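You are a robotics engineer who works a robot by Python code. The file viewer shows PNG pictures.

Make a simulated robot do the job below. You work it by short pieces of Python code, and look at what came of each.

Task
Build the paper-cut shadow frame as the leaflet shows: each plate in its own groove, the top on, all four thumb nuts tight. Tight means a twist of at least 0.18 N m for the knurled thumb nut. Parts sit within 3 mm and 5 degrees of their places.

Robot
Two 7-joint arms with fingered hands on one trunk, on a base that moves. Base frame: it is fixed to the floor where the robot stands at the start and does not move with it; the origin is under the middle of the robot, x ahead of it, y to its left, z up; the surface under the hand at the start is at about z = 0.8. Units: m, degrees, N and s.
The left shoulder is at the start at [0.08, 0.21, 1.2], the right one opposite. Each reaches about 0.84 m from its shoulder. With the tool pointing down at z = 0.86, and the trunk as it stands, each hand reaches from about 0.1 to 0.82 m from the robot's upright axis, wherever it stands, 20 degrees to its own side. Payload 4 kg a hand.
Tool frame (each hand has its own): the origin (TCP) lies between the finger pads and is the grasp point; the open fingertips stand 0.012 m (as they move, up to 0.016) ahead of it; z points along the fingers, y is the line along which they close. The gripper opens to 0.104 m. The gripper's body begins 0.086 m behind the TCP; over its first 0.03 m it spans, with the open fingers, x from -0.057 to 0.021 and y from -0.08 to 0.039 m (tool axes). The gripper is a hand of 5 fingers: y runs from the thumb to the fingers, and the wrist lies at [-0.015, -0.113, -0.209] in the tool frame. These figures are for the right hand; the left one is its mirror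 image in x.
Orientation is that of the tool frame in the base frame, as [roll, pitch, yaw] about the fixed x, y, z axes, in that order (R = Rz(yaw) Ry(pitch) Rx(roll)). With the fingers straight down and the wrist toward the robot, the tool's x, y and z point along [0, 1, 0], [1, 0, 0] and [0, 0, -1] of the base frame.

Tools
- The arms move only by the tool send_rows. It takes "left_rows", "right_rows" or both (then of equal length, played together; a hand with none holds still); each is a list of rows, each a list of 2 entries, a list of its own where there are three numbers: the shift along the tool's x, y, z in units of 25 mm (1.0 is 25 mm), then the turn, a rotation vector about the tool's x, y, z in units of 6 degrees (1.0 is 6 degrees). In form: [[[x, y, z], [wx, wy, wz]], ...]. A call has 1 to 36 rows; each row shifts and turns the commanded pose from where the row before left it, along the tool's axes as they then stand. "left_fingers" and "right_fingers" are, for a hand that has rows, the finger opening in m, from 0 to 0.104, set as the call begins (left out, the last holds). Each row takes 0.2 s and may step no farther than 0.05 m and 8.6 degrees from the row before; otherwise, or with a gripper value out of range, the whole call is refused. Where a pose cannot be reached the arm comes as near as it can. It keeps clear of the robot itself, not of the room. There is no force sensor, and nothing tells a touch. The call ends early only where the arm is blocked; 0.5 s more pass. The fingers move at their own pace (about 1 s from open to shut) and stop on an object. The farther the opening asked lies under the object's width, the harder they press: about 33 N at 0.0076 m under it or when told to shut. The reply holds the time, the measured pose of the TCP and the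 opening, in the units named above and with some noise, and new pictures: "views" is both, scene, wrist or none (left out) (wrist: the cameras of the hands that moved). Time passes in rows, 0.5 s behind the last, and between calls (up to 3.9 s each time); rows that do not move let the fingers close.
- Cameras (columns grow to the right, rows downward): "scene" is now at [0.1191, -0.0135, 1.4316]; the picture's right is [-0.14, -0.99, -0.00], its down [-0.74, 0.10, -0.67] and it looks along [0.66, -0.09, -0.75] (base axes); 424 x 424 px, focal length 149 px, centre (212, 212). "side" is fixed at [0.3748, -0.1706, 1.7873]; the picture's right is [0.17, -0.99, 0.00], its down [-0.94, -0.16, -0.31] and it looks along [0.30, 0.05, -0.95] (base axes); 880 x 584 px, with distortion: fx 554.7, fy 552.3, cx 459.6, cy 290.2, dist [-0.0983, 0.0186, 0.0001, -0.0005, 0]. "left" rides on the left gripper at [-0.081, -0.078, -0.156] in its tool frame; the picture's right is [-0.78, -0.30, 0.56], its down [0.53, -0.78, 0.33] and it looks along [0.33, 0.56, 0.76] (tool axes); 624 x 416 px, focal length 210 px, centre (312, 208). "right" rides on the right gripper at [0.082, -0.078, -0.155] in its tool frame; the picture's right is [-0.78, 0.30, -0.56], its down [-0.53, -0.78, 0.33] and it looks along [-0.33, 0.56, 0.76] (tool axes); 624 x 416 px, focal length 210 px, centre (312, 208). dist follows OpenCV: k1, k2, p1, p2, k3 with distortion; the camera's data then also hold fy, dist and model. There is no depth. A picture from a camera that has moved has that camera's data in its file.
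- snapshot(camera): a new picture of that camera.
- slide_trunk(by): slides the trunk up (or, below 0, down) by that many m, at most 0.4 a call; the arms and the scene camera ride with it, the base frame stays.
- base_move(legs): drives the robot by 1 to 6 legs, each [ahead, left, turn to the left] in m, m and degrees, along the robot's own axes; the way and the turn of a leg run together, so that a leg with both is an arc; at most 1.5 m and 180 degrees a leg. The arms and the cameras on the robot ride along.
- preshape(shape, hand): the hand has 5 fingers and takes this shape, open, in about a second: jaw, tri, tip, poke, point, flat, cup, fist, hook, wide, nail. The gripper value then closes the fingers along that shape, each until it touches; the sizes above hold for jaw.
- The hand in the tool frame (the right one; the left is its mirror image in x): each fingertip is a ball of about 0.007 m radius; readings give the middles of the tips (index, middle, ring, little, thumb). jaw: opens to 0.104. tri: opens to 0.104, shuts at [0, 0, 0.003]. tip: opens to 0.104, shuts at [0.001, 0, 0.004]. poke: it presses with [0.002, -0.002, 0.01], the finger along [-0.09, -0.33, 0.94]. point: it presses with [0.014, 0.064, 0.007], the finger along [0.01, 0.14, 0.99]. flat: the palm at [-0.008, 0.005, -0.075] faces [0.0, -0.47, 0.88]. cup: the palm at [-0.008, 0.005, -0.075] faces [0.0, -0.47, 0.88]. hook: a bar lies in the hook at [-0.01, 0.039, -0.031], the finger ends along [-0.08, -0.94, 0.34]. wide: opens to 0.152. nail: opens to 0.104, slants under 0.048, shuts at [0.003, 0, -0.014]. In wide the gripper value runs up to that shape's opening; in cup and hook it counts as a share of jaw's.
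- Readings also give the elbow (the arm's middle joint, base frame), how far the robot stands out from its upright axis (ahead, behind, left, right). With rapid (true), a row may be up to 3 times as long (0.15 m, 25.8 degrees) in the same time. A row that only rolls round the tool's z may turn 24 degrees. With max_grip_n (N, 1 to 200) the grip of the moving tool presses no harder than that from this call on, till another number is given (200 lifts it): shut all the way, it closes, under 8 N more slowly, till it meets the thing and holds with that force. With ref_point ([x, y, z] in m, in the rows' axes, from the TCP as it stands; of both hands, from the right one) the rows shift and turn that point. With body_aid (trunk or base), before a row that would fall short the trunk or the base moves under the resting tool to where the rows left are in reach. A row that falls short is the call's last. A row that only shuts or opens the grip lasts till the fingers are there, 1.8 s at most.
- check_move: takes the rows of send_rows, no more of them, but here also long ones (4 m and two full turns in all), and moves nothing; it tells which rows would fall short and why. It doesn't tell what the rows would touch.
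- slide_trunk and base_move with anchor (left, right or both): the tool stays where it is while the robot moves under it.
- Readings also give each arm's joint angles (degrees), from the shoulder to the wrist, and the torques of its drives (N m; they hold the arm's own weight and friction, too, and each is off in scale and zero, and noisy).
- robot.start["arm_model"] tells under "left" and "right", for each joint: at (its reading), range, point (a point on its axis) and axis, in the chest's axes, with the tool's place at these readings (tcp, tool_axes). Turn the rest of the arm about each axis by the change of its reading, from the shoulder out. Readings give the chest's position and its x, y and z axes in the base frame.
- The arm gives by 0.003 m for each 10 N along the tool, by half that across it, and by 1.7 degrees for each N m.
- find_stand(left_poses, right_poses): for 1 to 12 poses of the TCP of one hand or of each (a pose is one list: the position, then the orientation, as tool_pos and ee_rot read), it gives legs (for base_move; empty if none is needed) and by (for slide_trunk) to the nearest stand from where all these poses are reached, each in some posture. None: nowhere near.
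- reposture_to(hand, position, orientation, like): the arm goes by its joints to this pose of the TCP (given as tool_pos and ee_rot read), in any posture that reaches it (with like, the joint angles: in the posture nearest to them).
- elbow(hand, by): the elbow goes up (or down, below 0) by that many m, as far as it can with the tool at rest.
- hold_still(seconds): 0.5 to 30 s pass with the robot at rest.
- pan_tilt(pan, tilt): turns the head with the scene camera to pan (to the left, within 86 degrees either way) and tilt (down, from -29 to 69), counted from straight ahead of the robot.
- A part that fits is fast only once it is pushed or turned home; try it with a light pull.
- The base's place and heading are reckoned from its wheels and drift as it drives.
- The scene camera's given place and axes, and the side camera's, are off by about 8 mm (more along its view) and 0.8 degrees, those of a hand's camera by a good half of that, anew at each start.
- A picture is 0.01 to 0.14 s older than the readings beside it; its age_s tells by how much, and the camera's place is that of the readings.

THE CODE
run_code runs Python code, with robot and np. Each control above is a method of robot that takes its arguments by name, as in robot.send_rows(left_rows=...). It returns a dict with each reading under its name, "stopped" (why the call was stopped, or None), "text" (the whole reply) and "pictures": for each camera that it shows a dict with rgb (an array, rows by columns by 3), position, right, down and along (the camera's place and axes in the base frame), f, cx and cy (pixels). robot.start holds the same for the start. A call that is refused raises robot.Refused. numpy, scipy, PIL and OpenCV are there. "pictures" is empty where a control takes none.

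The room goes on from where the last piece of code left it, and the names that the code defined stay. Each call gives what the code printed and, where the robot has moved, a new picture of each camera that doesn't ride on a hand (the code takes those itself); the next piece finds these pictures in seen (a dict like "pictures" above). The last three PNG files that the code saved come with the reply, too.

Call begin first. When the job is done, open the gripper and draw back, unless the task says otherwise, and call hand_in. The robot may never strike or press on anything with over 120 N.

Request:
begin()

```text
The code runs in /workdir/runs/start0.
time: 0.0
left_tool_pos: [0.5614, 0.0936, 1.1672]
left_ee_rot: [-179.9, -0.2, 90.0]
left_gripper_width: 0.1037
left_shape: jaw
left_fingertips: [[-0.0059, 0.058, 0.0027], [0.0111, 0.0587, 0.0031], [0.0287, 0.0596, -0.0006], [0.043, 0.0566, -0.0196], [0.0001, -0.0596, 0.0018]]
left_joint angles: [-30.1, 75.5, 19.9, 84.5, -33.8, -115.5, -8.2]
left_joint torques: [0.03, 17.85, -1.91, 1.44, 0.19, 0.54, 0.11]
left_elbow: [0.3247, 0.0646, 1.1079]
right_tool_pos: [0.4819, -0.3438, 1.1397]
right_ee_rot: [-180.0, -0.2, 90.1]
right_gripper_width: 0.1034
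right_shape: jaw
right_fingertips: [[0.0061, 0.0575, 0.003], [-0.0117, 0.0593, 0.0036], [-0.0281, 0.0596, -0.0001], [-0.043, 0.0577, -0.0198], [-0.0003, -0.0591, 0.0028]]
right_joint angles: [51.3, 70.9, -28.6, 100.0, 52.4, -115.5, 12.9]
right_joint torques: [0.76, 12.54, 3.11, 0.97, -0.2, 0.72, 0.14]
right_elbow: [0.2454, -0.432, 1.0864]
trunk travel left (down, up): [-0.575, 0.265]
robot x, y, heading: [-0.0017, -0.0001, -0.2]
stands out: [0.637, 0.27, 0.297, 0.505]
chest position: [0.0029, -0.0011, 1.2]
chest axes: [[1.0, 0.0, -0.0029], [0.0, 1.0, 0.0013], [0.0029, -0.0013, 1.0]]
head pan, tilt: [-7.9, 48.0]
at 0 s; pictures: scene, side
```

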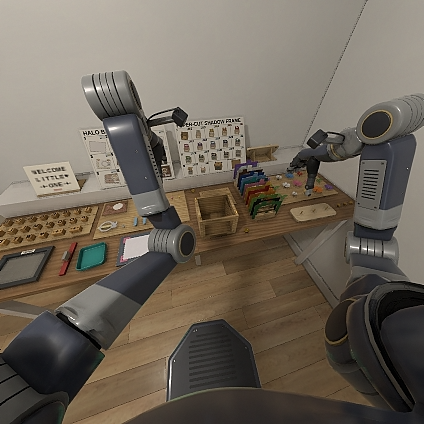

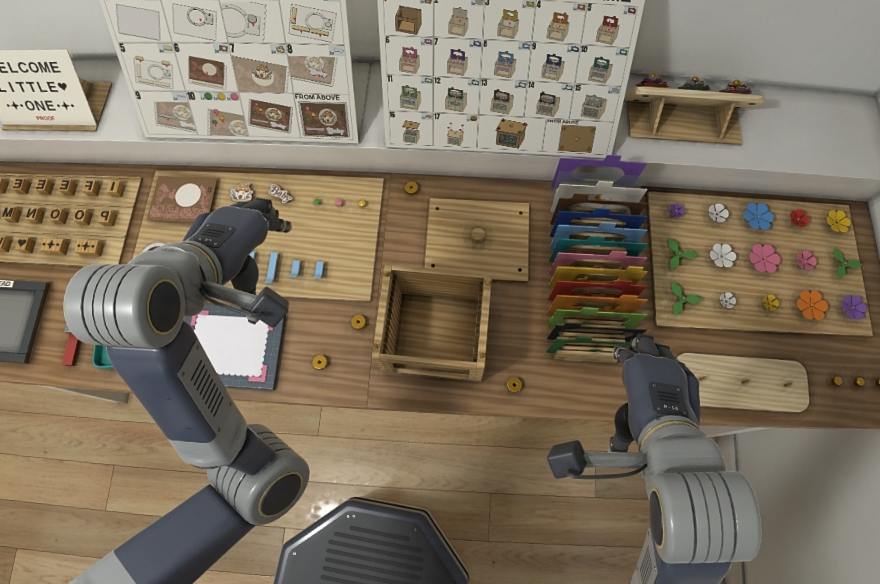

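```python
import numpy as np, cv2, json
from PIL import Image
print(robot.start.keys())
print(json.dumps(robot.start['arm_model'],default=str)[:3000])
p=robot.start['pictures']
for k in p: print(k,{a:b for a,b in p[k].items() if a!='rgb'})
s=p['side']['rgb']
Image.fromarray(s[0:170,370:660]).resize((290*5,170*5),Image.LANCZOS).save('leaf.png')
Image.fromarray(s[140:420,290:700]).resize((410*4,280*4),Image.LANCZOS).save('work.png')
a=robot.snapshot(camera='left');b=robot.snapshot(camera='right')
print(a['text'])
Image.fromarray(np.vstack([a['pictures']['left']['rgb'],b['pictures']['right']['rgb']])).resize((1248,1664),Image.LANCZOS).save('hands.png')
```

```text
dict_keys(['stopped', 'text', 'time', 'left_tool_pos', 'left_ee_rot', 'left_gripper_width', 'left_shape', 'left_fingertips', 'left_joint angles', 'left_joint torques', 'left_elbow', 'right_tool_pos', 'right_ee_rot', 'right_gripper_width', 'right_shape', 'right_fingertips', 'right_joint angles', 'right_joint torques', 'right_elbow', 'trunk travel left (down, up)', 'robot x, y, heading', 'stands out', 'chest position', 'chest axes', 'head pan, tilt', 'pictures', 'arm_model'])
{"left": {"at": [-30.08, 75.51, 19.89, 84.48, -33.83, -115.51, -8.21], "range": [[-107.0, 107.0], [-66.0, 124.0], [-147.0, 147.0], [2.0, 147.0], [-164.0, 164.0], [-115.0, 115.0], [-172.0, 172.0]], "point": [[0.0764, 0.2116, 0.0701], [0.0766, 0.2115, 0.0001], [0.152, 0.1678, -0.0222], [0.3207, 0.0623, -0.0923], [0.348, 0.0848, -0.0008], [0.4398, 0.1113, 0.1794], [0.4822, 0.1112, 0.1236]], "axis": [[-0.0029, 0.0013, 1.0], [-0.5012, -0.8653, -0.0003], [-0.8385, 0.4856, 0.2471], [-0.3986, -0.856, 0.3293], [-0.4504, -0.1301, -0.8833], [0.1137, -0.9896, 0.0878], [-0.6053, 0.0011, 0.796]], "slides": [false, false, false, false, false, false, false],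 "tcp": [0.5542, 0.096, -0.0294], "tool_axes": [[0.0, 1.0, -0.0014], [1.0, 0.0, 0.0043], [0.0043, -0.0014, -1.0]]}, "right": {"at": [51.3, 70.89, -28.63, 99.99, 52.38, -115.46, 12.93], "range": [[-107.0, 107.0], [-66.0, 124.0], [-147.0, 147.0], [2.0, 147.0], [-164.0, 164.0], [-115.0, 115.0], [-172.0, 172.0]], "point": [[0.0764, -0.2084, 0.0706], [0.0766, -0.2085, 0.0006], [0.1298, -0.2749, -0.0286], [0.243, -0.4314, -0.1135], [0.2717, -0.3976, -0.026], [0.3615, -0.3561, 0.1524], [0.4039, -0.3562, 0.0967]], "axis": [[0.0029, -0.0013, -1.0], [-0.7805, -0.6252, -0.0014], [0.5917, -0.7379, -0.3247], [-0.5883, -0.6706, 0.4519], [0.4402, 0.2032, 0.8746], [0.1782, -0.9744, 0.1368], [0.6054, -0.001, -0.7959]], "slides": [false, false, false, false, false, false, false], "tcp": [0.4759, -0.3414, -0.0563], "tool_axes": [[0.0, 1.0, -0.0013], [1.0, 0.0, 0.0045], [0.0045, -0.0013, -1.0]]}}
scene {'position': array([ 0.1191, -0.0135,  1.4316]), 'right': array([-1.372e-01, -9.905e-01, -9.000e-04]), 'down': array([-0.7385,  0.1029, -0.6664]), 'along': array([ 0.6602, -0.0908, -0.7456]), 'f': 148.6, 'cx': 212.0, 'cy': 212.0, 'age_s': 0.026}
right {'position': array([ 0.4051, -0.2614,  1.295 ]), 'right': array([ 0.2957, -0.7766,  0.5562]), 'down': array([-0.7766, -0.5346, -0.3334]), 'along': array([ 0.5563, -0.3334, -0.7612]), 'f': 210.4, 'cx': 312.0, 'cy': 208.0, 'age_s': 0.046}
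left {'position': array([0.4838, 0.0108, 1.3217]), 'right': array([-0.295 , -0.7755, -0.5583]), 'down': array([-0.7769,  0.5348, -0.3323]), 'along': array([ 0.5562,  0.3357, -0.7602]), 'f': 210.4, 'cx': 312.0, 'cy': 208.0, 'age_s': 0.024}
side {'position': array([ 0.3748, -0.1706,  1.7873]), 'right': array([ 0.1713, -0.9852,  0.    ]), 'down': array([-0.9368, -0.1628, -0.3096]), 'along': array([ 0.305 ,  0.053 , -0.9509]), 'f': 554.7, 'cx': 459.6, 'cy': 290.2, 'fy': 552.3, 'dist': array([-0.0983,  0.0186,  0.0001, -0.0005,  0.    ]), 'model': 'radial', 'age_s': 0.068}
taken
at 0 s; pictures: leaf.png, work.png, hands.png
```

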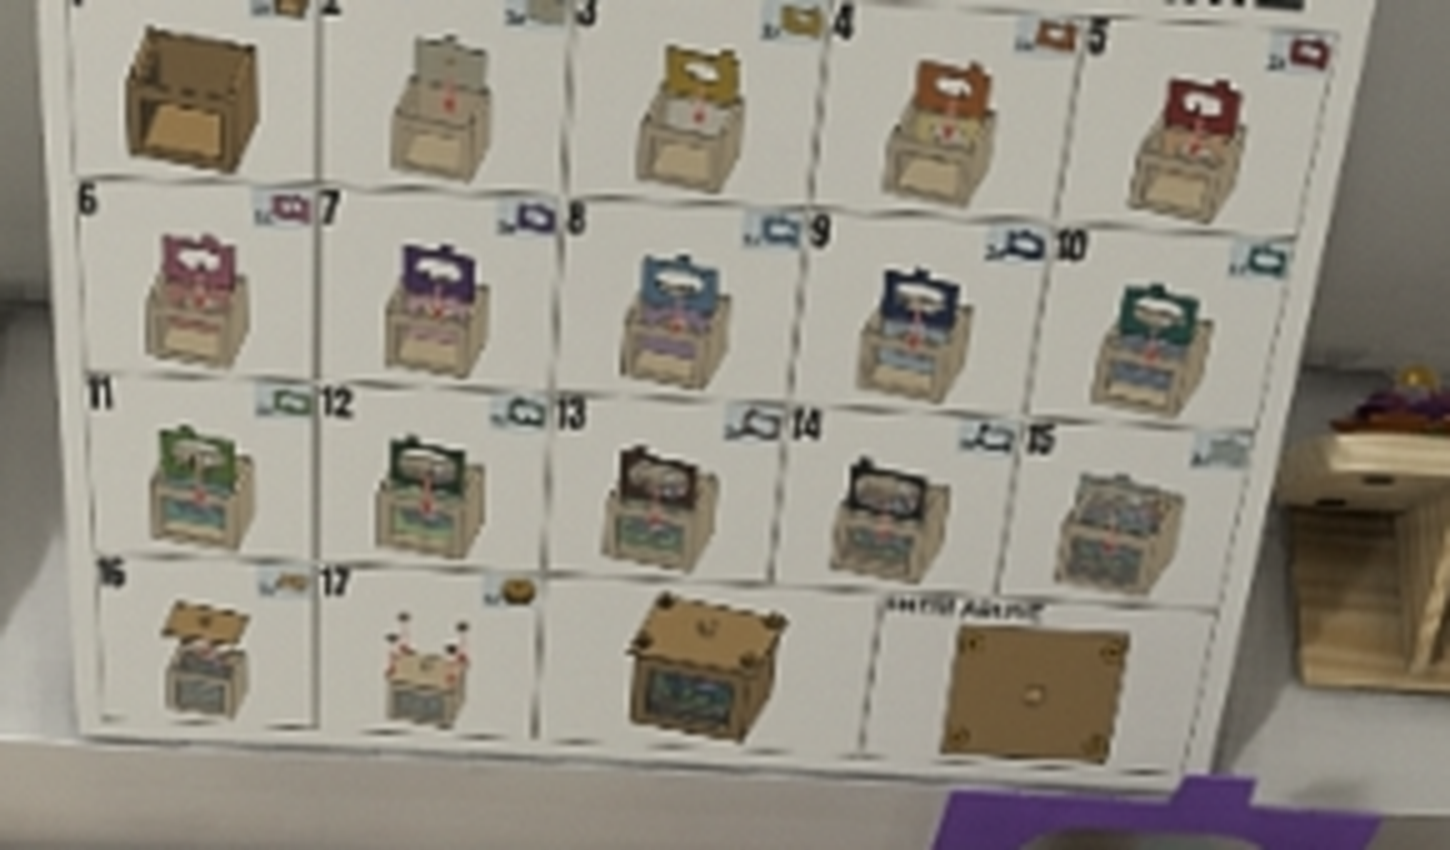

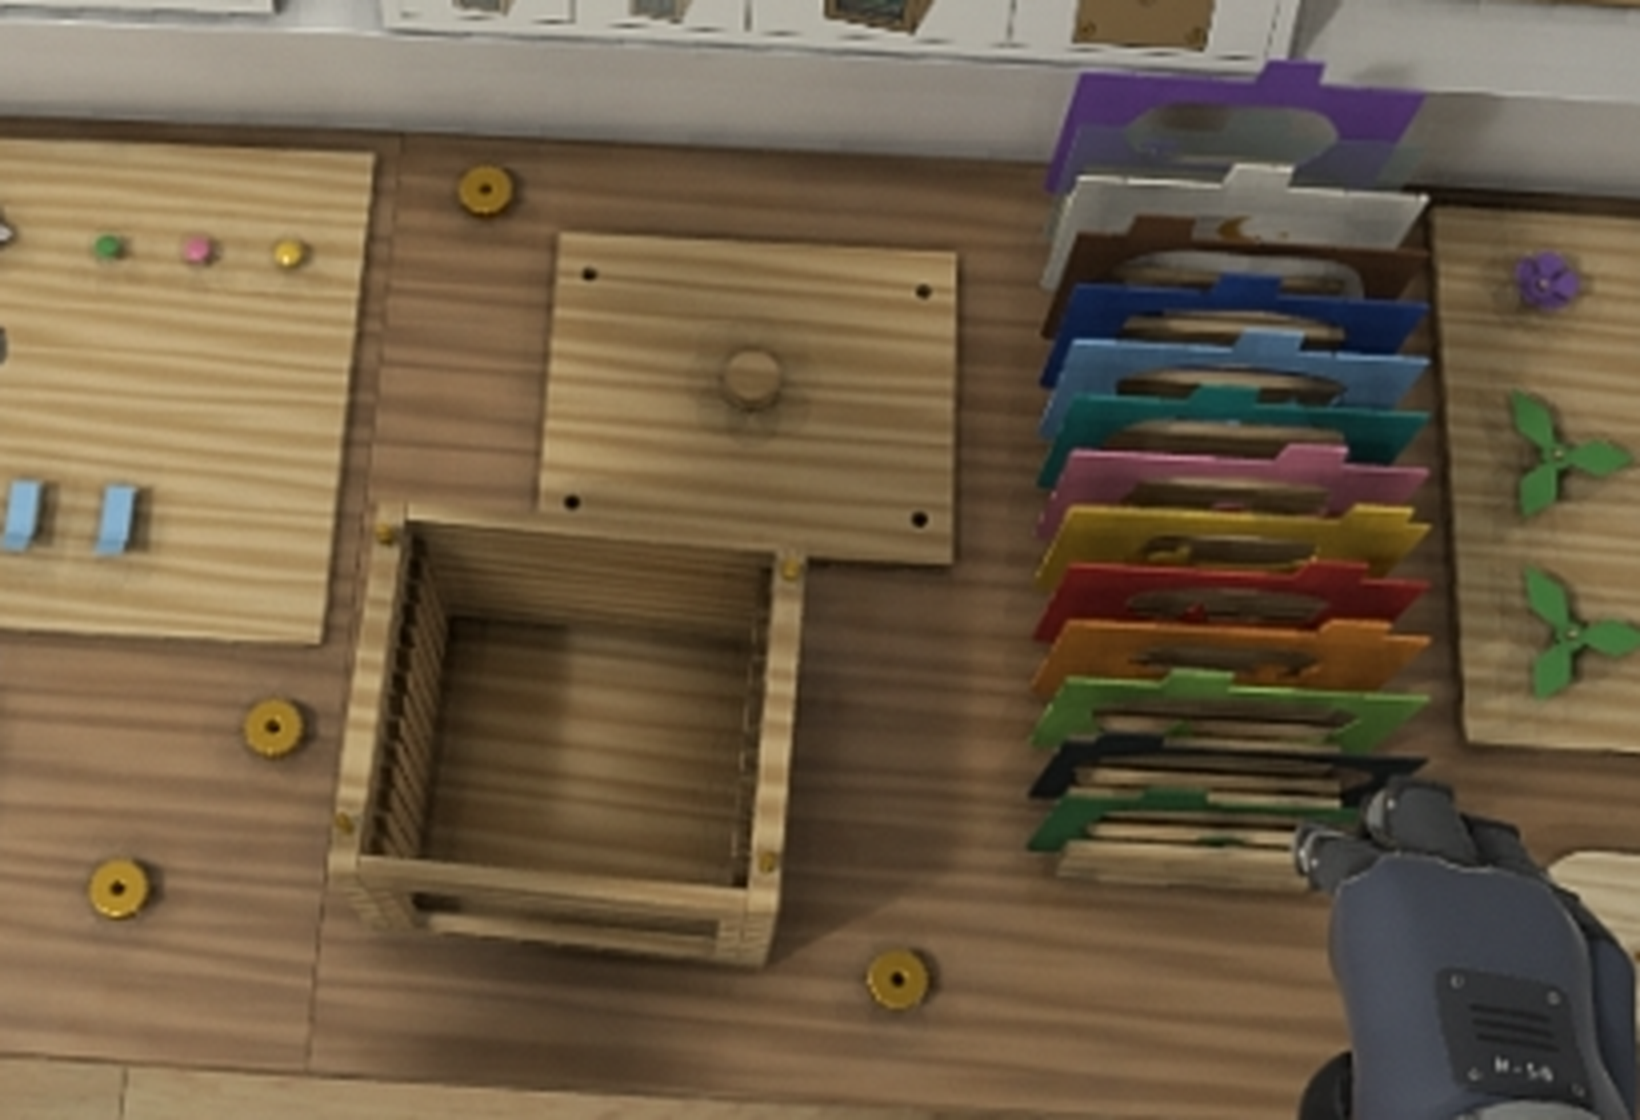

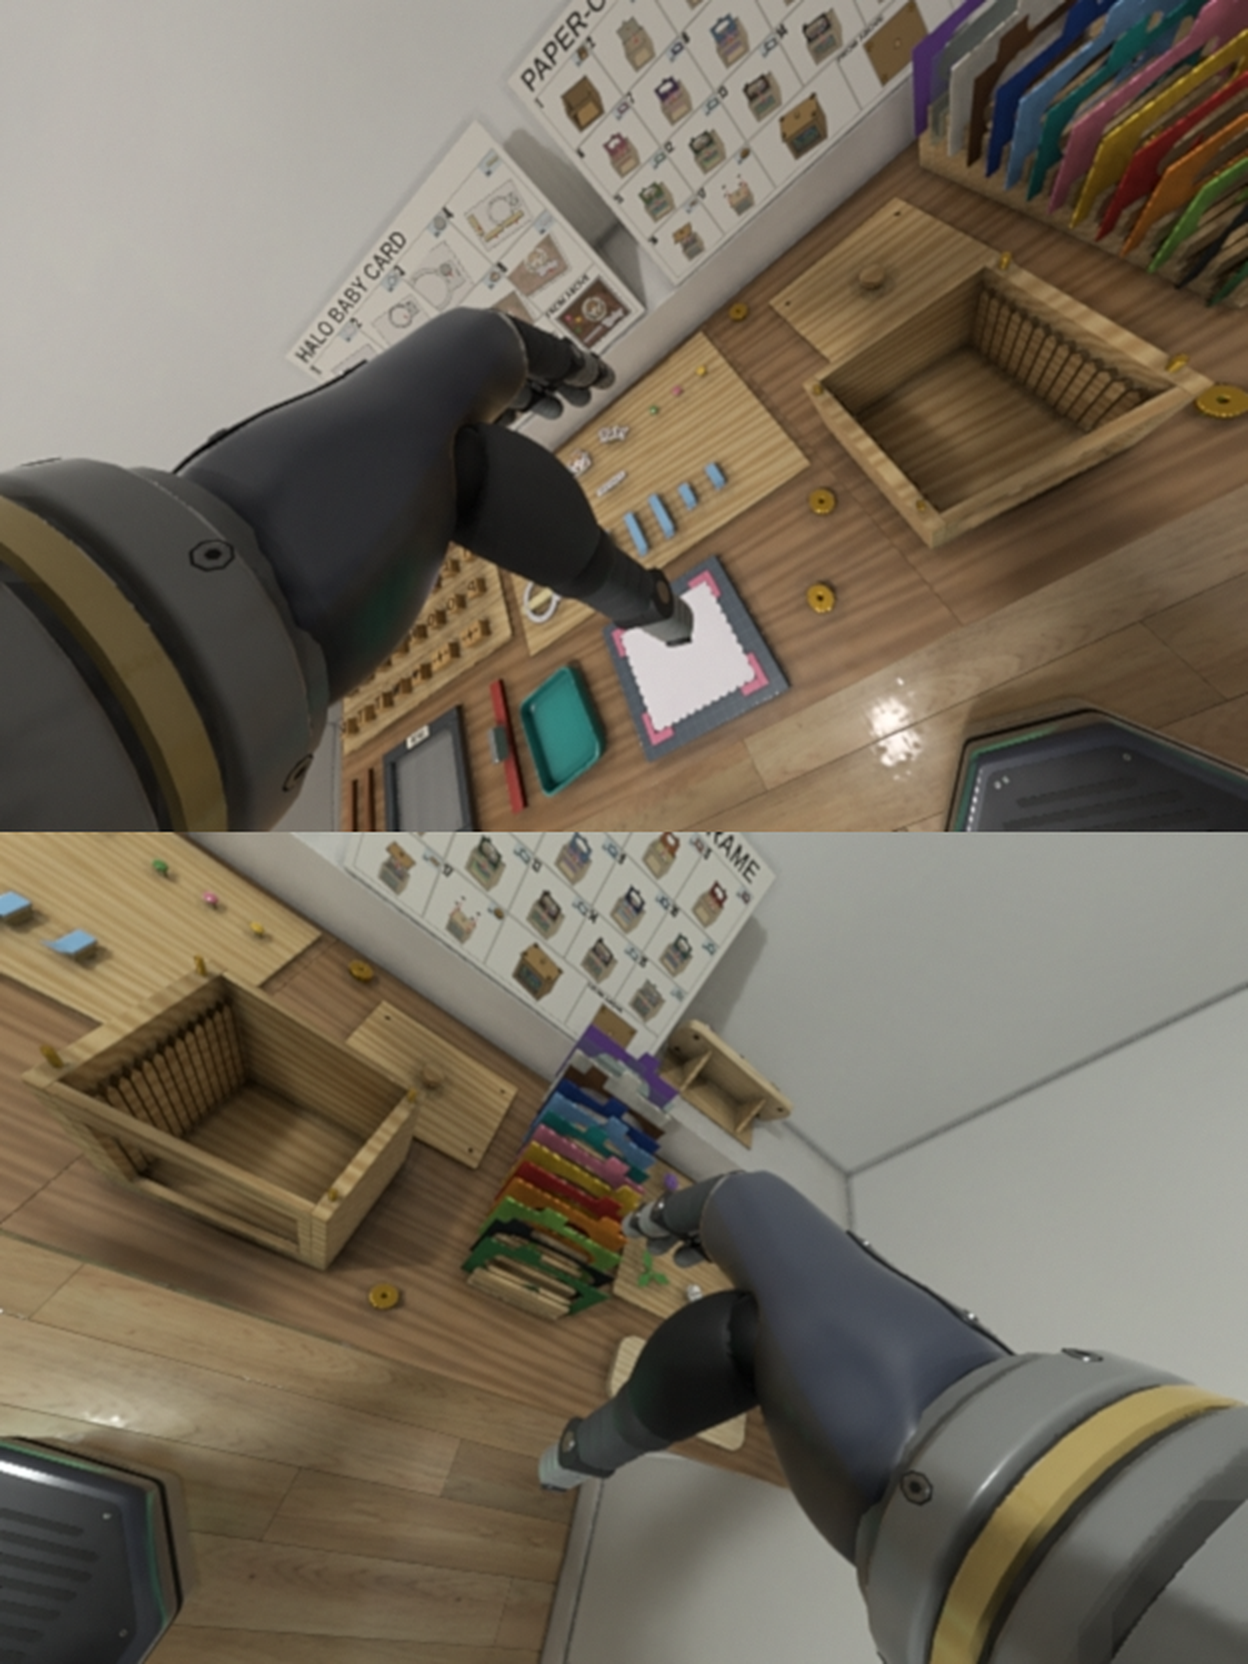

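```python
import time
from scipy.spatial.transform import Rotation as Rot
from scipy.optimize import least_squares
np.set_printoptions(precision=4,suppress=True,linewidth=160)
def Kd(c):
    K=np.array([[c['f'],0,c['cx']],[0,c.get('fy',c['f']),c['cy']],[0,0,1.]])
    d=np.array(c.get('dist',np.zeros(5)),float)
    return K,d
def camR(c):
    M=np.array([c['right'],c['down'],c['along']],float)
    u,_,vt=np.linalg.svd(M); return u@vt
def proj(c,P):
    P=np.atleast_2d(np.array(P,float)); K,d=Kd(c)
    Q=(P-c['position'])@camR(c).T
    return cv2.projectPoints(Q.reshape(-1,1,3),np.zeros(3),np.zeros(3),K,d)[0].reshape(-1,2)
def ray(c,uv):
    K,d=Kd(c)
    x=cv2.undistortPoints(np.array(uv,float).reshape(-1,1,2),K,d).reshape(-1,2)[0]
    v=camR(c).T@np.array([x[0],x[1],1.]); return v/np.linalg.norm(v)
def onz(c,uv,z):
    v=ray(c,uv); o=np.array(c['position']); return o+v*(z-o[2])/v[2]
def tri(obs):
    A=np.zeros((3,3));b=np.zeros(3)
    for c,uv in obs:
        v=ray(c,uv);M=np.eye(3)-np.outer(v,v);A+=M;b+=M@c['position']
    P=np.linalg.solve(A,b)
    return P,[np.round(proj(c,P)[0]-uv,1) for c,uv in obs]
S0=p['side'];L0=a['pictures']['left'];R0=b['pictures']['right']
def w(u,v): return (290+u/4,140+v/4)
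def hl(u,v): return (u/2,v/2)
def hr(u,v): return (u/2,(v-832)/2)
print('nut right',tri([(S0,w(898,978)),(L0,hl(1222,400)),(R0,hr(384,1294))]))
print('nut back',tri([(S0,w(486,189)),(L0,hl(738,311)),(R0,hr(361,970))]))
print('nut',tri([(S0,w(273,727)),(L0,hl(822,500))]))
print('nut',tri([(S0,w(118,888)),(L0,hl(821,597))]))
print('stud BL',tri([(S0,w(385,532)),(L0,hl(817,386)),(R0,hr(200,962))]))
print('stud BR',tri([(S0,w(791,568)),(L0,hl(1005,258)),(R0,hr(411,1094))]))
print('stud FL',tri([(S0,w(344,822)),(L0,hl(921,505)),(R0,hr(48,1052))]))
print('stud FR',tri([(S0,w(768,860)),(L0,hl(1180,360)),(R0,hr(335,1194))]))
print('knob',tri([(S0,w(751,376)),(L0,hl(872,275)),(R0,hr(430,1073))]))
for n,uv in dict(purpL=(1080,73),purpR=(1425,95),gL=(1065,793),lgL=(1066,677),lgR=(1430,697)).items(): print(n,onz(S0,w(*uv),0.91))
for uv in [(385,148),(613,157),(400,408),(800,428)]: print(uv,onz(S0,uv,0.8),onz(S0,uv,0.86))
```

```text
nut right (array([ 0.5328, -0.2404,  0.8277]), [array([ 0.4, -2.1]), array([2.3, 2.6]), array([ 0.5, -0.2])])
nut back (array([0.8778, 0.0083, 0.8258]), [array([ 1.9, -0.6]), array([0.4, 2.1]), array([ 0.3, -1.8])])
nut (array([0.5879, 0.0425, 0.8697]), [array([ 0.3, -2.7]), array([1.6, 2.1])])
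nut (array([0.5146, 0.1005, 0.8244]), [array([ 2.4, -2.5]), array([-0.1,  3.2])])
stud BL (array([ 0.6524, -0.0077,  0.9567]), [array([ 2.5, -1.2]), array([0.5, 3.7]), array([ 0.5, -2.6])])
stud BR (array([ 0.663 , -0.1672,  0.9582]), [array([ 1. , -0.5]), array([1.1, 3.4]), array([ 1.3, -2. ])])
stud FL (array([ 0.5347, -0.0162,  0.954 ]), [array([ 2.3, -1.5]), array([0.2, 3.5]), array([ 0.2, -1.4])])
stud FR (array([ 0.5469, -0.1778,  0.9568]), [array([ 1.7, -1.2]), array([1.8, 3.8]), array([ 0.5, -1.7])])
knob (array([ 0.7923, -0.1338,  0.8436]), [array([ 0.8, -0.2]), array([0.6, 2.1]), array([ 1. , -1.5])])
purpL [ 0.9377 -0.2584  0.91  ]
purpR [ 0.9556 -0.4165  0.91  ]
gL [ 0.6019 -0.2904  0.91  ]
lgL [ 0.6509 -0.2849  0.91  ]
lgR [ 0.6681 -0.4361  0.91  ]
(385, 148) [0.9702 0.089  0.8   ] [0.9341 0.0732 0.86  ]
(613, 157) [ 1.0315 -0.3775  0.8   ] [ 0.9916 -0.365   0.86  ]
(400, 408) [ 0.4579 -0.0498  0.8   ] [ 0.4528 -0.0571  0.86  ]
(800, 428) [ 0.5381 -0.7657  0.8   ] [ 0.5282 -0.7295  0.86  ]
at 0 s; pictures: none, as the robot has not moved
```

```python
def Rz(d): return Rot.from_euler('z',d,degrees=True).as_matrix()
def Ry(d): return Rot.from_euler('y',d,degrees=True).as_matrix()
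def Rx(d): return Rot.from_euler('x',d,degrees=True).as_matrix()
def e2R(e): return Rot.from_euler('xyz',e,degrees=True).as_matrix()
def R2e(R): return Rot.from_matrix(R).as_euler('xyz',degrees=True)
RD=np.array([[0,1,0],[1,0,0],[0,0,-1.]])
AM=robot.start['arm_model']
def fk(hand,q):
    m=AM[hand]; R=np.eye(3);t=np.zeros(3); pts=[]
    for i in range(7):
        ax=np.array(m['axis'][i]);ax=ax/np.linalg.norm(ax);pt=np.array(m['point'][i])
        pts.append(R@pt+t)
        Ri=Rot.from_rotvec(ax*np.radians(q[i]-m['at'][i])).as_matrix()
        t=R@(pt-Ri@pt)+t; R=R@Ri
    T=np.array(m['tool_axes']).T; u,_,vt=np.linalg.svd(T)
    return R@np.array(m['tcp'])+t, R@(u@vt), pts
def ik(hand,P,R,q0):
    rg=np.array(AM[hand]['range']);q0=np.clip(q0,rg[:,0]+3.1,rg[:,1]-3.1)
    def f(q):
        p_,R_,_=fk(hand,q)
        return np.r_[(p_-P)*1000,Rot.from_matrix(R_@R.T).as_rotvec()*200,(q-q0)*0.002]
    s=least_squares(f,q0,bounds=(rg[:,0]+3,rg[:,1]-3),max_nfev=60)
    return s.x,np.linalg.norm(s.fun[:6])
poses=[]
for P,yw in [((0.95,-0.34,0.93),6.5),((0.95,-0.34,1.07),6.5),((0.61,-0.37,0.93),6.5),((0.61,-0.37,1.07),6.5),((0.54,-0.1,0.95),4),((0.54,-0.1,1.09),4),((0.66,-0.09,0.95),4),((0.66,-0.09,1.09),4),((0.79,-0.13,0.84),4),((0.533,-0.24,0.83),4)]:
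    poses.append([list(P),list(R2e(Rz(yw)@RD))])
try:
    r=robot.find_stand(right_poses=poses);print(r['text'])
except Exception as e:
    print(e)
    r=robot.find_stand(right_poses=[x[0]+x[1] for x in poses]);print(r['text'])
for bx,by,bz in [(0.2,-0.05,1.3),(0.24,-0.08,1.3),(0.24,-0.08,1.38),(0.22,-0.12,1.3)]:
    print(bx,by,bz)
    for P,e in poses:
        Rb=Rz(5); q,err=ik('right',Rb.T@(np.array(P)-[bx,by,bz]),Rb.T@e2R(e),np.array([50,50,-40,90,50,-80,10.]))
        print(P,np.round(q),round(err,1))
```

```text
a pose must be a list of 6 entries
legs: [[0.375, -0.075, 0.0], [0.0, 0.0, 15.0]]
by: 0.2
0.2 -0.05 1.3
[0.95, -0.34, 0.93] [ 24.  64. -34.  23.  41. -48. -17.] 0.0
[0.95, -0.34, 1.07] [ 30.  74. -44.  36.  48. -64.  -7.] 0.0
[0.61, -0.37, 0.93] [ 66.   1. -26. 113.  24. -85. -38.] 0.0
[0.61, -0.37, 1.07] [  79.   31.  -45.  123.   42. -104.   -8.] 0.0
[0.54, -0.1, 0.95] [ 17. -17. -47. 127. -28. -80.  23.] 0.0
[0.54, -0.1, 1.09] [  29.   75.  -84.  137.   45. -112.   95.] 0.0
[0.66, -0.09, 0.95] [ 34.  22. -69. 108.  -3. -86.  40.] 0.0
[0.66, -0.09, 1.09] [  26.   56.  -65.  115.   27. -108.   58.] 0.0
[0.79, -0.13, 0.84] [ 23.  30. -52.  70.   5. -57.  31.] 0.0
[0.533, -0.24, 0.83] [ 52. -36. -20. 115.  13. -51. -43.] 0.0
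0.24 -0.08 1.3
[0.95, -0.34, 0.93] [ 32.  55. -45.  46.  38. -54.  -3.] 0.0
[0.95, -0.34, 1.07] [ 35.  68. -47.  55.  43. -71.   3.] 0.0
[0.61, -0.37, 0.93] [ 66. -11. -23. 121.  22. -85. -43.] 0.0
[0.61, -0.37, 1.07] [  83.   24.  -48.  133.   40. -109.   -7.] 0.0
[0.54, -0.1, 0.95] [ 11. -22. -54. 127. -39. -81.  32.] 0.0
[0.54, -0.1, 1.09] [  14.   87.  -89.  137.   56. -112.  116.] 0.0
[0.66, -0.09, 0.95] [ 29.  18. -73. 111.  -9. -90.  46.] 0.0
[0.66, -0.09, 1.09] [  21.   60.  -71.  119.   30. -112.   70.] 0.0
[0.79, -0.13, 0.84] [ 26.  26. -61.  77.   0. -60.  40.] 0.0
[0.533, -0.24, 0.83] [ 41. -45. -16. 118.  11. -42. -38.] 0.0
0.24 -0.08 1.38
[0.95, -0.34, 0.93] [ 27.  53. -46.  32.  41. -41.  -9.] 0.0
[0.95, -0.34, 1.07] [ 33.  59. -44.  52.  38. -63.  -1.] 0.0
[0.61, -0.37, 0.93] [ 66. -16. -19. 109.  23. -70. -53.] 0.0
[0.61, -0.37, 1.07] [ 64.  -1. -24. 128.  24. -98. -33.] 0.0
[0.54, -0.1, 0.95] [  9. -29. -42. 115. -39. -61.  35.] 0.0
[0.54, -0.1, 1.09] [  36.   11.  -95.  133.  -23. -112.   50.] 0.0
[0.66, -0.09, 0.95] [ 28.   0. -62. 101. -21. -71.  36.] 0.0
[0.66, -0.09, 1.09] [  21.   30.  -66.  116.    0. -103.   50.] 0.0
[0.79, -0.13, 0.84] [ 21.  24. -59.  62.  -4. -46.  44.] 0.0
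[0.533, -0.24, 0.83] [ 45. -40. -15. 101.  21. -32. -50.] 0.0
0.22 -0.12 1.3
[0.95, -0.34, 0.93] [ 25.  59. -48.  40.  38. -51.   2.] 0.0
[0.95, -0.34, 1.07] [ 28.  70. -46.  50.  41. -69.   6.] 0.0
[0.61, -0.37, 0.93] [ 60. -12. -29. 122.  15. -81. -33.] 0.0
[0.61, -0.37, 1.07] [  84.   34.  -64.  133.   40. -102.   10.] 0.0
[0.54, -0.1, 0.95] [ 17.  -4. -69. 119. -33. -92.  44.] 0.0
[0.54, -0.1, 1.09] [   9.   84.  -88.  128.   53. -112.  111.] 0.0
[0.66, -0.09, 0.95] [ 16.  28. -68. 103.  -4. -92.  55.] 0.0
[0.66, -0.09, 1.09] [  13.   62.  -68.  110.   28. -110.   70.] 0.0
[0.79, -0.13, 0.84] [ 15.  33. -60.  69.   2. -60.  47.] 0.0
[0.533, -0.24, 0.83] [ 36. -42. -25. 115.  -7. -41. -17.] 0.0
at 0 s; pictures: scene, side
```

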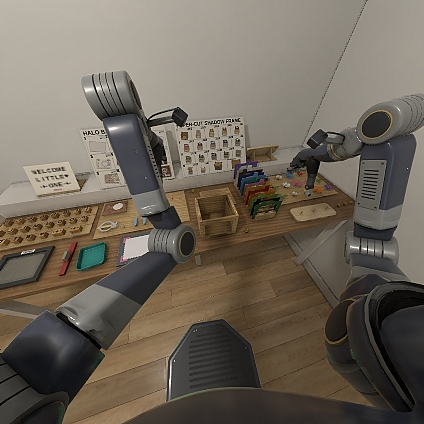

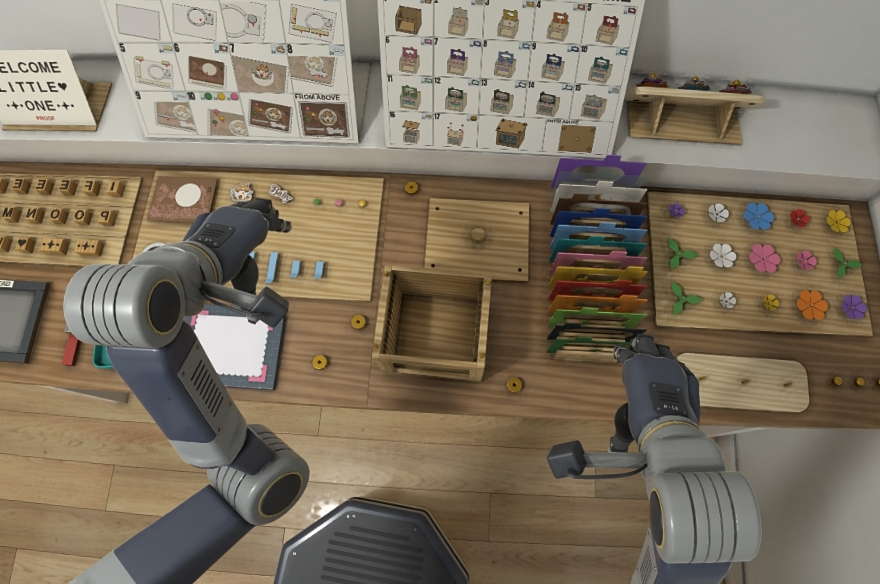

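```python
r=robot.pan_tilt(pan=-15,tilt=65)
Image.fromarray(r['pictures']['scene']['rgb']).resize((1272,1272),Image.LANCZOS).save('sc.png')
print(r['text'])
```

```text
time: 1.2
left_tool_pos: [0.5613, 0.0937, 1.1671]
left_ee_rot: [-179.9, -0.2, 90.0]
left_gripper_width: 0.1037
left_shape: jaw
left_fingertips: [[-0.0059, 0.058, 0.0027], [0.0111, 0.0587, 0.0031], [0.0287, 0.0596, -0.0006], [0.043, 0.0566, -0.0196], [0.0001, -0.0596, 0.0018]]
left_joint angles: [-30.1, 75.5, 19.9, 84.4, -33.9, -115.6, -8.2]
left_joint torques: [-0.12, 18.08, -2.13, 1.54, 0.17, 0.56, 0.11]
left_elbow: [0.3247, 0.0646, 1.1079]
right_tool_pos: [0.4818, -0.3437, 1.1397]
right_ee_rot: [-180.0, -0.2, 90.1]
right_gripper_width: 0.1034
right_shape: jaw
right_fingertips: [[0.0061, 0.0575, 0.003], [-0.0117, 0.0593, 0.0036], [-0.0281, 0.0596, -0.0001], [-0.043, 0.0577, -0.0198], [-0.0003, -0.0591, 0.0028]]
right_joint angles: [51.3, 70.9, -28.6, 100.0, 52.4, -115.5, 13.0]
right_joint torques: [0.9, 12.13, 2.92, 1.04, -0.22, 0.69, 0.11]
right_elbow: [0.2454, -0.432, 1.0864]
trunk travel left (down, up): [-0.575, 0.265]
robot x, y, heading: [-0.0017, -0.0001, -0.2]
stands out: [0.637, 0.27, 0.297, 0.504]
chest position: [0.0029, -0.0011, 1.2]
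chest axes: [[1.0, 0.0, -0.0029], [0.0, 1.0, 0.0013], [0.0029, -0.0013, 1.0]]
head pan, tilt: [-15.0, 65.1]
at 1 s; pictures: scene, side, sc.png
```

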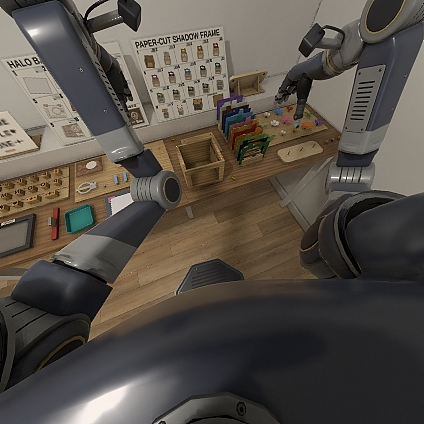

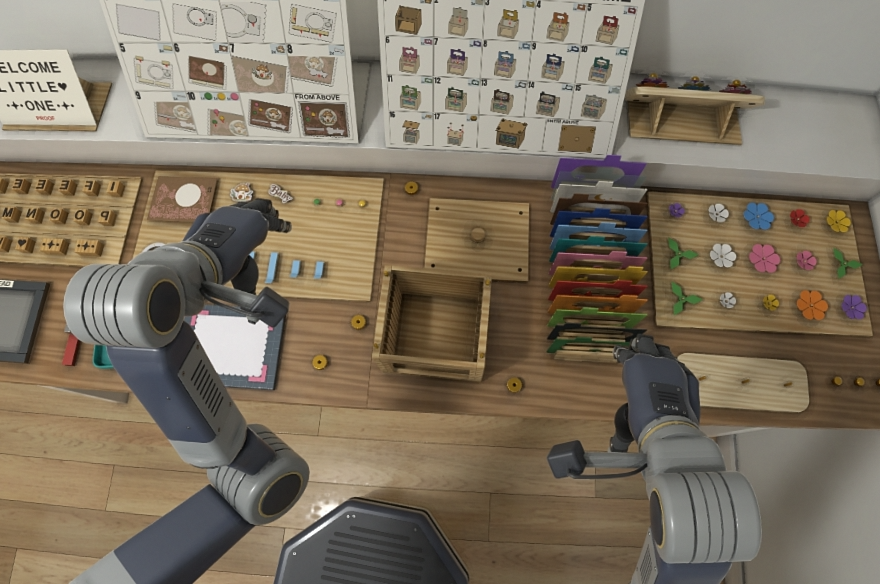

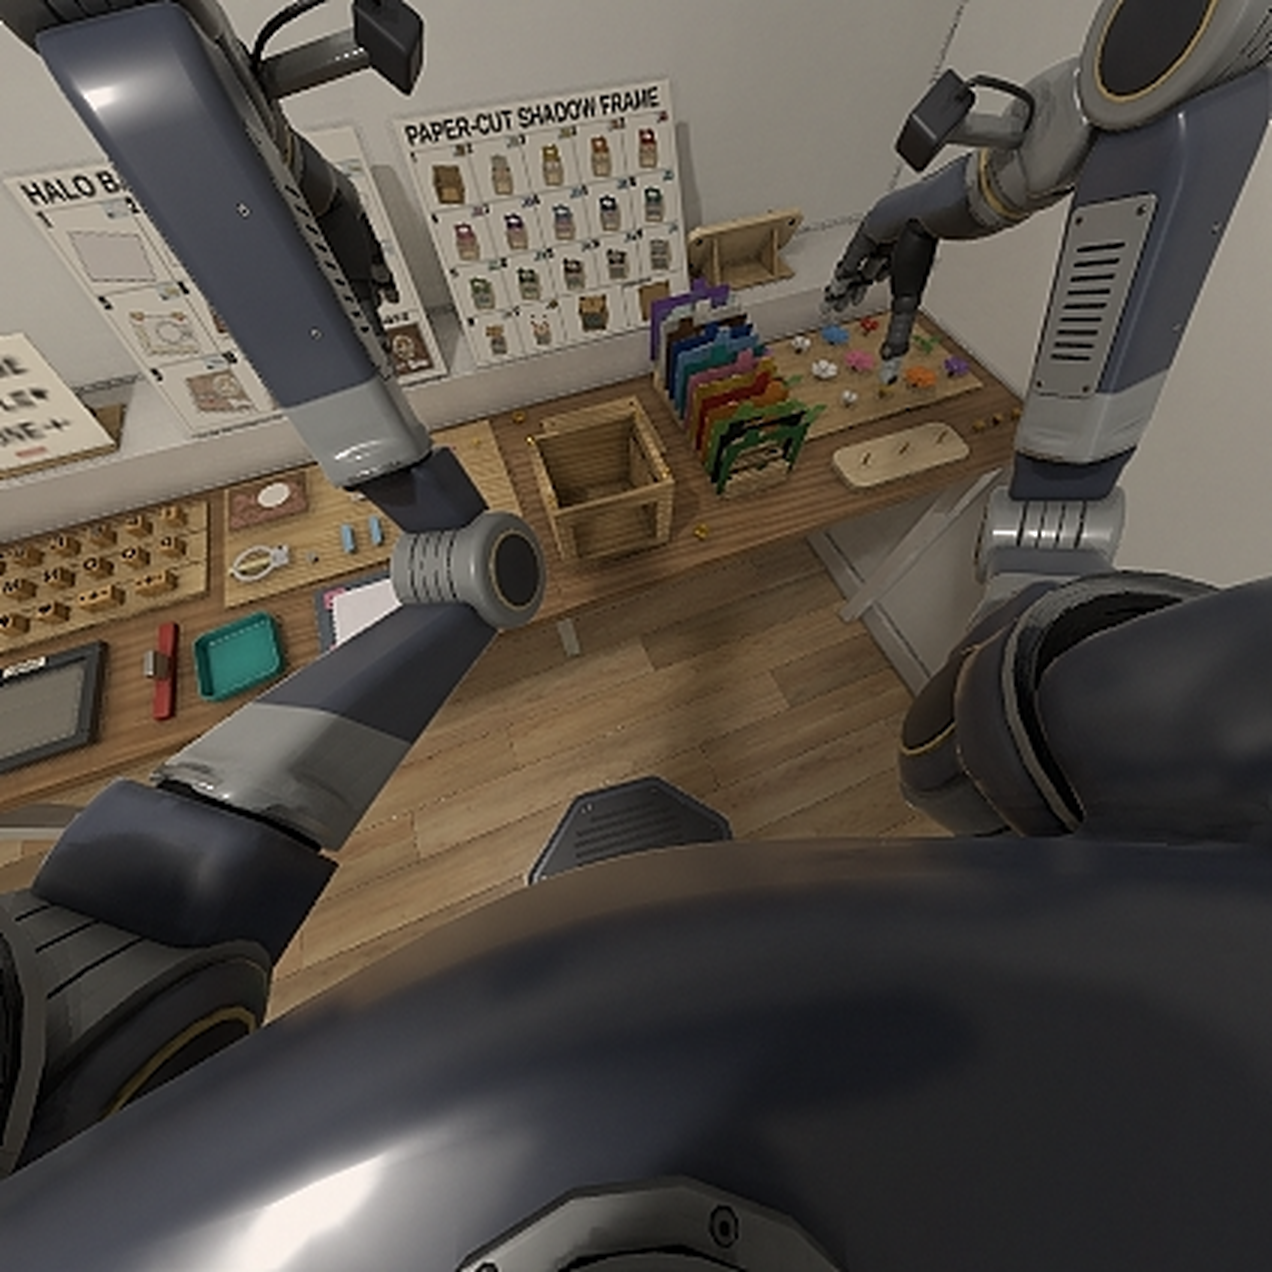

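```python
ST={'r':r}
CMD={}
def upd(r):
    if 'right_tool_pos' in r: ST['r']=r
    return r
def meas(h):
    r=ST['r']; return np.array(r[h+'_tool_pos']),e2R(r[h+'_ee_rot'])
def sync(h=None):
    for k in ([h] if h else ['left','right']): CMD[k]=meas(k)
def mkrows(P0,R0,way,step=0.03,astep=6.0):
    rows=[];P,R=P0.copy(),R0.copy()
    for wp in way:
        P1,R1=np.array(wp[0],float),wp[1]
        st=wp[2] if len(wp)>2 else step
        if R1 is None: R1=R
        rv=Rot.from_matrix(R.T@R1).as_rotvec()
        n=max(1,int(np.ceil(np.linalg.norm(P1-P)/st-1e-6)),int(np.ceil(np.degrees(np.linalg.norm(rv))/astep-1e-6)))
        dP=(P1-P)/n; dR=Rot.from_rotvec(rv/n).as_matrix()
        for i in range(n):
            rows.append([list(map(float,R.T@dP/0.025)),list(map(float,np.degrees(rv/n)/6))])
            P=P+dP;R=R@dR
    return rows,P,R
def brief(h):
    r=ST['r'];P,R=meas(h)
    e=P-CMD[h][0]; er=np.degrees(Rot.from_matrix(R@CMD[h][1].T).as_rotvec())
    return f"{h} t={r['time']} P={P} e={r[h+'_ee_rot']} err(mm)={np.round(e*1000,1)} {np.round(er,1)} w={r[h+'_gripper_width']} q={r[h+'_joint angles']} chest z={r['chest position'][2]}"
def go(h,way,step=0.03,astep=6.0,f=None,grip=None,quiet=False,**kw):
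    rows,P,R=mkrows(*CMD[h],way,step,astep)
    for i in range(0,len(rows),36):
        k=dict(kw);k[h+'_rows']=rows[i:i+36]
        if f is not None and i==0: k[h+'_fingers']=float(f)
        if grip is not None and i==0: k['max_grip_n']=grip
        r=upd(robot.send_rows(**k))
        if r['stopped']:
            print('STOPPED',r['stopped']);print(r['text'][:600]); sync(h); print(brief(h)); raise RuntimeError('stopped')
    CMD[h]=(P,R)
    if not quiet: print(brief(h))
    return r
def fing(h,f,grip=None,n=1,quiet=False):
    k={h+'_rows':[[[0,0,0],[0,0,0]]]*n,h+'_fingers':float(f)}
    if grip is not None:k['max_grip_n']=grip
    r=upd(robot.send_rows(**k))
    if r['stopped']: print('STOPPED',r['stopped'])
    if not quiet: print(brief(h), r[h+'_fingertips'])
    return r
r=upd(robot.slide_trunk(by=0.17)); sync(); print(brief('left'));print(brief('right'))
go('left',[((0.45,0.28,1.2),None)])
go('right',[((0.48,-0.33,1.2),None)])
r=upd(robot.base_move(legs=[[0.21,-0.06,0],[0,0,5]]));sync();print(r['text'])
r=upd(robot.pan_tilt(pan=-10,tilt=55))
```

```text
left t=3.9 P=[0.5617 0.0924 1.3356] e=[-179.9, -0.2, 90.0] err(mm)=[0. 0. 0.] [0. 0. 0.] w=0.1037 q=[-30.1, 75.4, 19.9, 84.6, -33.9, -115.6, -8.3] chest z=1.369
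right t=3.9 P=[ 0.4821 -0.3448  1.3099] e=[-179.9, -0.2, 90.1] err(mm)=[0. 0. 0.] [0. 0. 0.] w=0.1034 q=[51.3, 70.8, -28.6, 100.1, 52.4, -115.6, 13.0] chest z=1.369
left t=6.7 P=[0.4451 0.2829 1.2   ] e=[-179.9, -0.2, 90.0] err(mm)=[-4.9  2.9 -0. ] [0. 0. 0.] w=0.1039 q=[-32.4, 67.3, 64.3, 119.5, -41.7, -109.4, -61.4] chest z=1.3684
right t=8.6 P=[ 0.4807 -0.3291  1.2   ] e=[-180.0, -0.2, 90.1] err(mm)=[ 0.7  0.9 -0. ] [ 0.  -0.1 -0. ] w=0.1038 q=[63.2, 56.9, -48.7, 108.9, 49.1, -99.1, 15.1] chest z=1.3684
time: 11.6
left_tool_pos: [0.6374, 0.2537, 1.1997]
left_ee_rot: [-179.7, -0.1, 94.8]
left_gripper_width: 0.1039
left_shape: jaw
left_fingertips: [[-0.0059, 0.058, 0.0027], [0.0111, 0.0587, 0.0031], [0.0287, 0.0596, -0.0006], [0.043, 0.0566, -0.0196], [0.0001, -0.0596, 0.0018]]
left_joint angles: [-32.5, 67.3, 64.3, 119.3, -41.8, -109.3, -61.3]
left_joint torques: [-0.49, 12.76, -4.08, 0.57, 0.83, 0.17, 0.03]
left_elbow: [0.5116, 0.009, 1.2462]
right_tool_pos: [0.7215, -0.3516, 1.2005]
right_ee_rot: [-179.8, -0.1, 94.7]
right_gripper_width: 0.1038
right_shape: jaw
right_fingertips: [[0.0061, 0.0575, 0.003], [-0.0117, 0.0593, 0.0036], [-0.0281, 0.0596, -0.0001], [-0.043, 0.0577, -0.0198], [-0.0003, -0.0591, 0.0028]]
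right_joint angles: [63.2, 56.9, -48.7, 108.8, 49.1, -99.0, 15.2]
right_joint torques: [1.21, 10.52, 3.63, 2.59, -0.19, 0.6, 0.11]
right_elbow: [0.4213, -0.4815, 1.1916]
trunk travel left (down, up): [-0.745, 0.095]
robot x, y, heading: [0.2157, -0.0633, 4.8]
stands out: [0.557, 0.27, 0.345, 0.507]
chest position: [0.2186, -0.0635, 1.3695]
chest axes: [[0.9967, 0.0813, -0.0029], [-0.0813, 0.9967, 0.0006], [0.003, -0.0003, 1.0]]
head pan, tilt: [-15.0, 65.1]
at 13 s; pictures: scene, side
```

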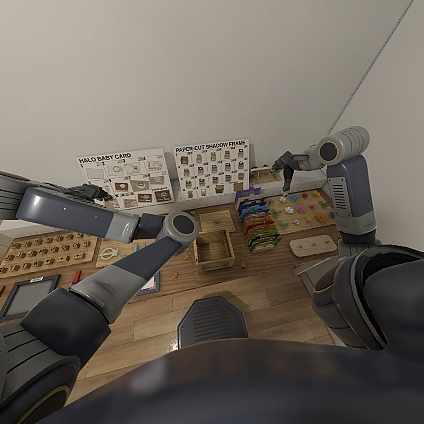

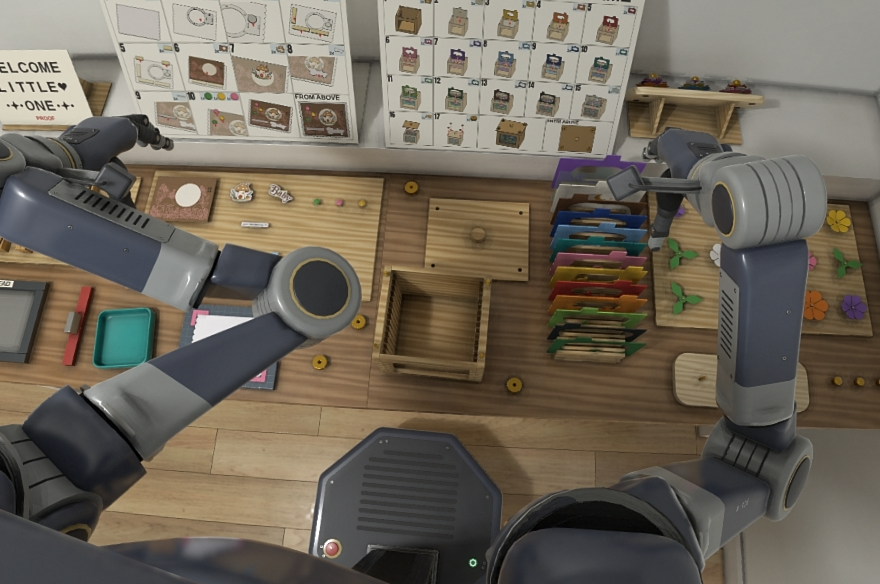

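```python
print(fk('left',[63.2, 56.9, -48.7, 108.8, 49.1, -99.0, 15.2])[:2]);print(fk('right',[63.2, 56.9, -48.7, 108.8, 49.1, -99.0, 15.2])[:2])
print(fk('left',[63.2, 56.9, -48.7, 108.8, 49.1, -99.0, 15.2])[2][3])
RT=Rz(4.5)@RD
r=upd(robot.reposture_to(hand='left',position=[0.63,0.27,1.17],orientation=list(R2e(RT)),like=[63.2, 56.9, -48.7, 108.8, 49.1, -99.0, 15.2]));sync('left');print(brief('left'),r['left_elbow'])
r=upd(robot.preshape(shape='tri',hand='right'));print(r['right_fingertips'],r['right_gripper_width'])
for f in (0.04,0.02,0.01,0.0): fing('right',f,grip=20)
```

```text
(array([ 0.4749,  0.3294, -0.1664]), array([[-0.0007,  1.    ,  0.0034],
       [ 1.    ,  0.0007, -0.0032],
       [-0.0032,  0.0034, -1.    ]]))
(array([ 0.4748, -0.3269, -0.1655]), array([[ 0.0009,  1.    ,  0.0035],
       [ 1.    , -0.0009,  0.0007],
       [ 0.0007,  0.0035, -1.    ]]))
[ 0.1738  0.4359 -0.1748]
left t=17.2 P=[0.6301 0.2707 1.1699] e=[-179.9, 0.1, 94.4] err(mm)=[0. 0. 0.] [0. 0. 0.] w=0.1039 q=[73.0, 54.8, -62.2, 119.8, 49.5, -94.5, 23.0] chest z=1.3682 [0.3119, 0.3923, 1.1886]
[[0.0084, 0.0581, 0.0037], [-0.0089, 0.0591, 0.0038], [-0.0252, -0.0068, -0.0519], [-0.0362, -0.0089, -0.0554], [-0.0003, -0.0591, 0.0028]] 0.1019
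right t=20.4 P=[ 0.721  -0.3512  1.1998] e=[-179.9, 0.0, 94.7] err(mm)=[-0.5  0.4 -0.7] [-0.1 -0.1 -0. ] w=0.0398 q=[63.2, 56.9, -48.6, 108.7, 49.1, -99.0, 15.0] chest z=1.3681 [[0.0091, 0.0266, 0.0048], [-0.0092, 0.0273, 0.0042], [-0.025, -0.0071, -0.0548], [-0.0369, -0.0077, -0.0618], [-0.0002, -0.0277, 0.0028]]
right t=21.5 P=[ 0.721  -0.3512  1.1998] e=[-179.9, 0.0, 94.7] err(mm)=[-0.5  0.4 -0.7] [-0.1 -0.1 -0. ] w=0.022 q=[63.2, 56.9, -48.6, 108.7, 49.1, -99.0, 15.0] chest z=1.3682 [[0.0082, 0.0139, 0.0037], [-0.0094, 0.0145, 0.0029], [-0.0253, -0.007, -0.0561], [-0.0356, -0.008, -0.0615], [0.0009, -0.0131, 0.002]]
right t=22.4 P=[ 0.721  -0.3512  1.1998] e=[-179.9, 0.0, 94.7] err(mm)=[-0.5  0.4 -0.7] [-0.1 -0.1 -0. ] w=0.0098 q=[63.2, 56.9, -48.6, 108.7, 49.1, -99.0, 15.0] chest z=1.3682 [[0.0078, 0.0091, 0.003], [-0.0088, 0.009, 0.0024], [-0.0248, -0.0069, -0.0569], [-0.0372, -0.0081, -0.0633], [-0.0002, -0.0085, 0.001]]
right t=23.3 P=[ 0.721  -0.3512  1.1998] e=[-179.9, 0.0, 94.7] err(mm)=[-0.5  0.4 -0.7] [-0.1 -0.1 -0. ] w=0.0 q=[63.2, 56.9, -48.6, 108.7, 49.1, -99.0, 15.0] chest z=1.3682 [[0.0089, 0.0023, 0.0041], [-0.0096, 0.0038, 0.0042], [-0.0251, -0.0067, -0.0545], [-0.0365, -0.0075, -0.0622], [-0.0005, -0.0069, 0.004]]
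at 24 s; pictures: scene, side
```

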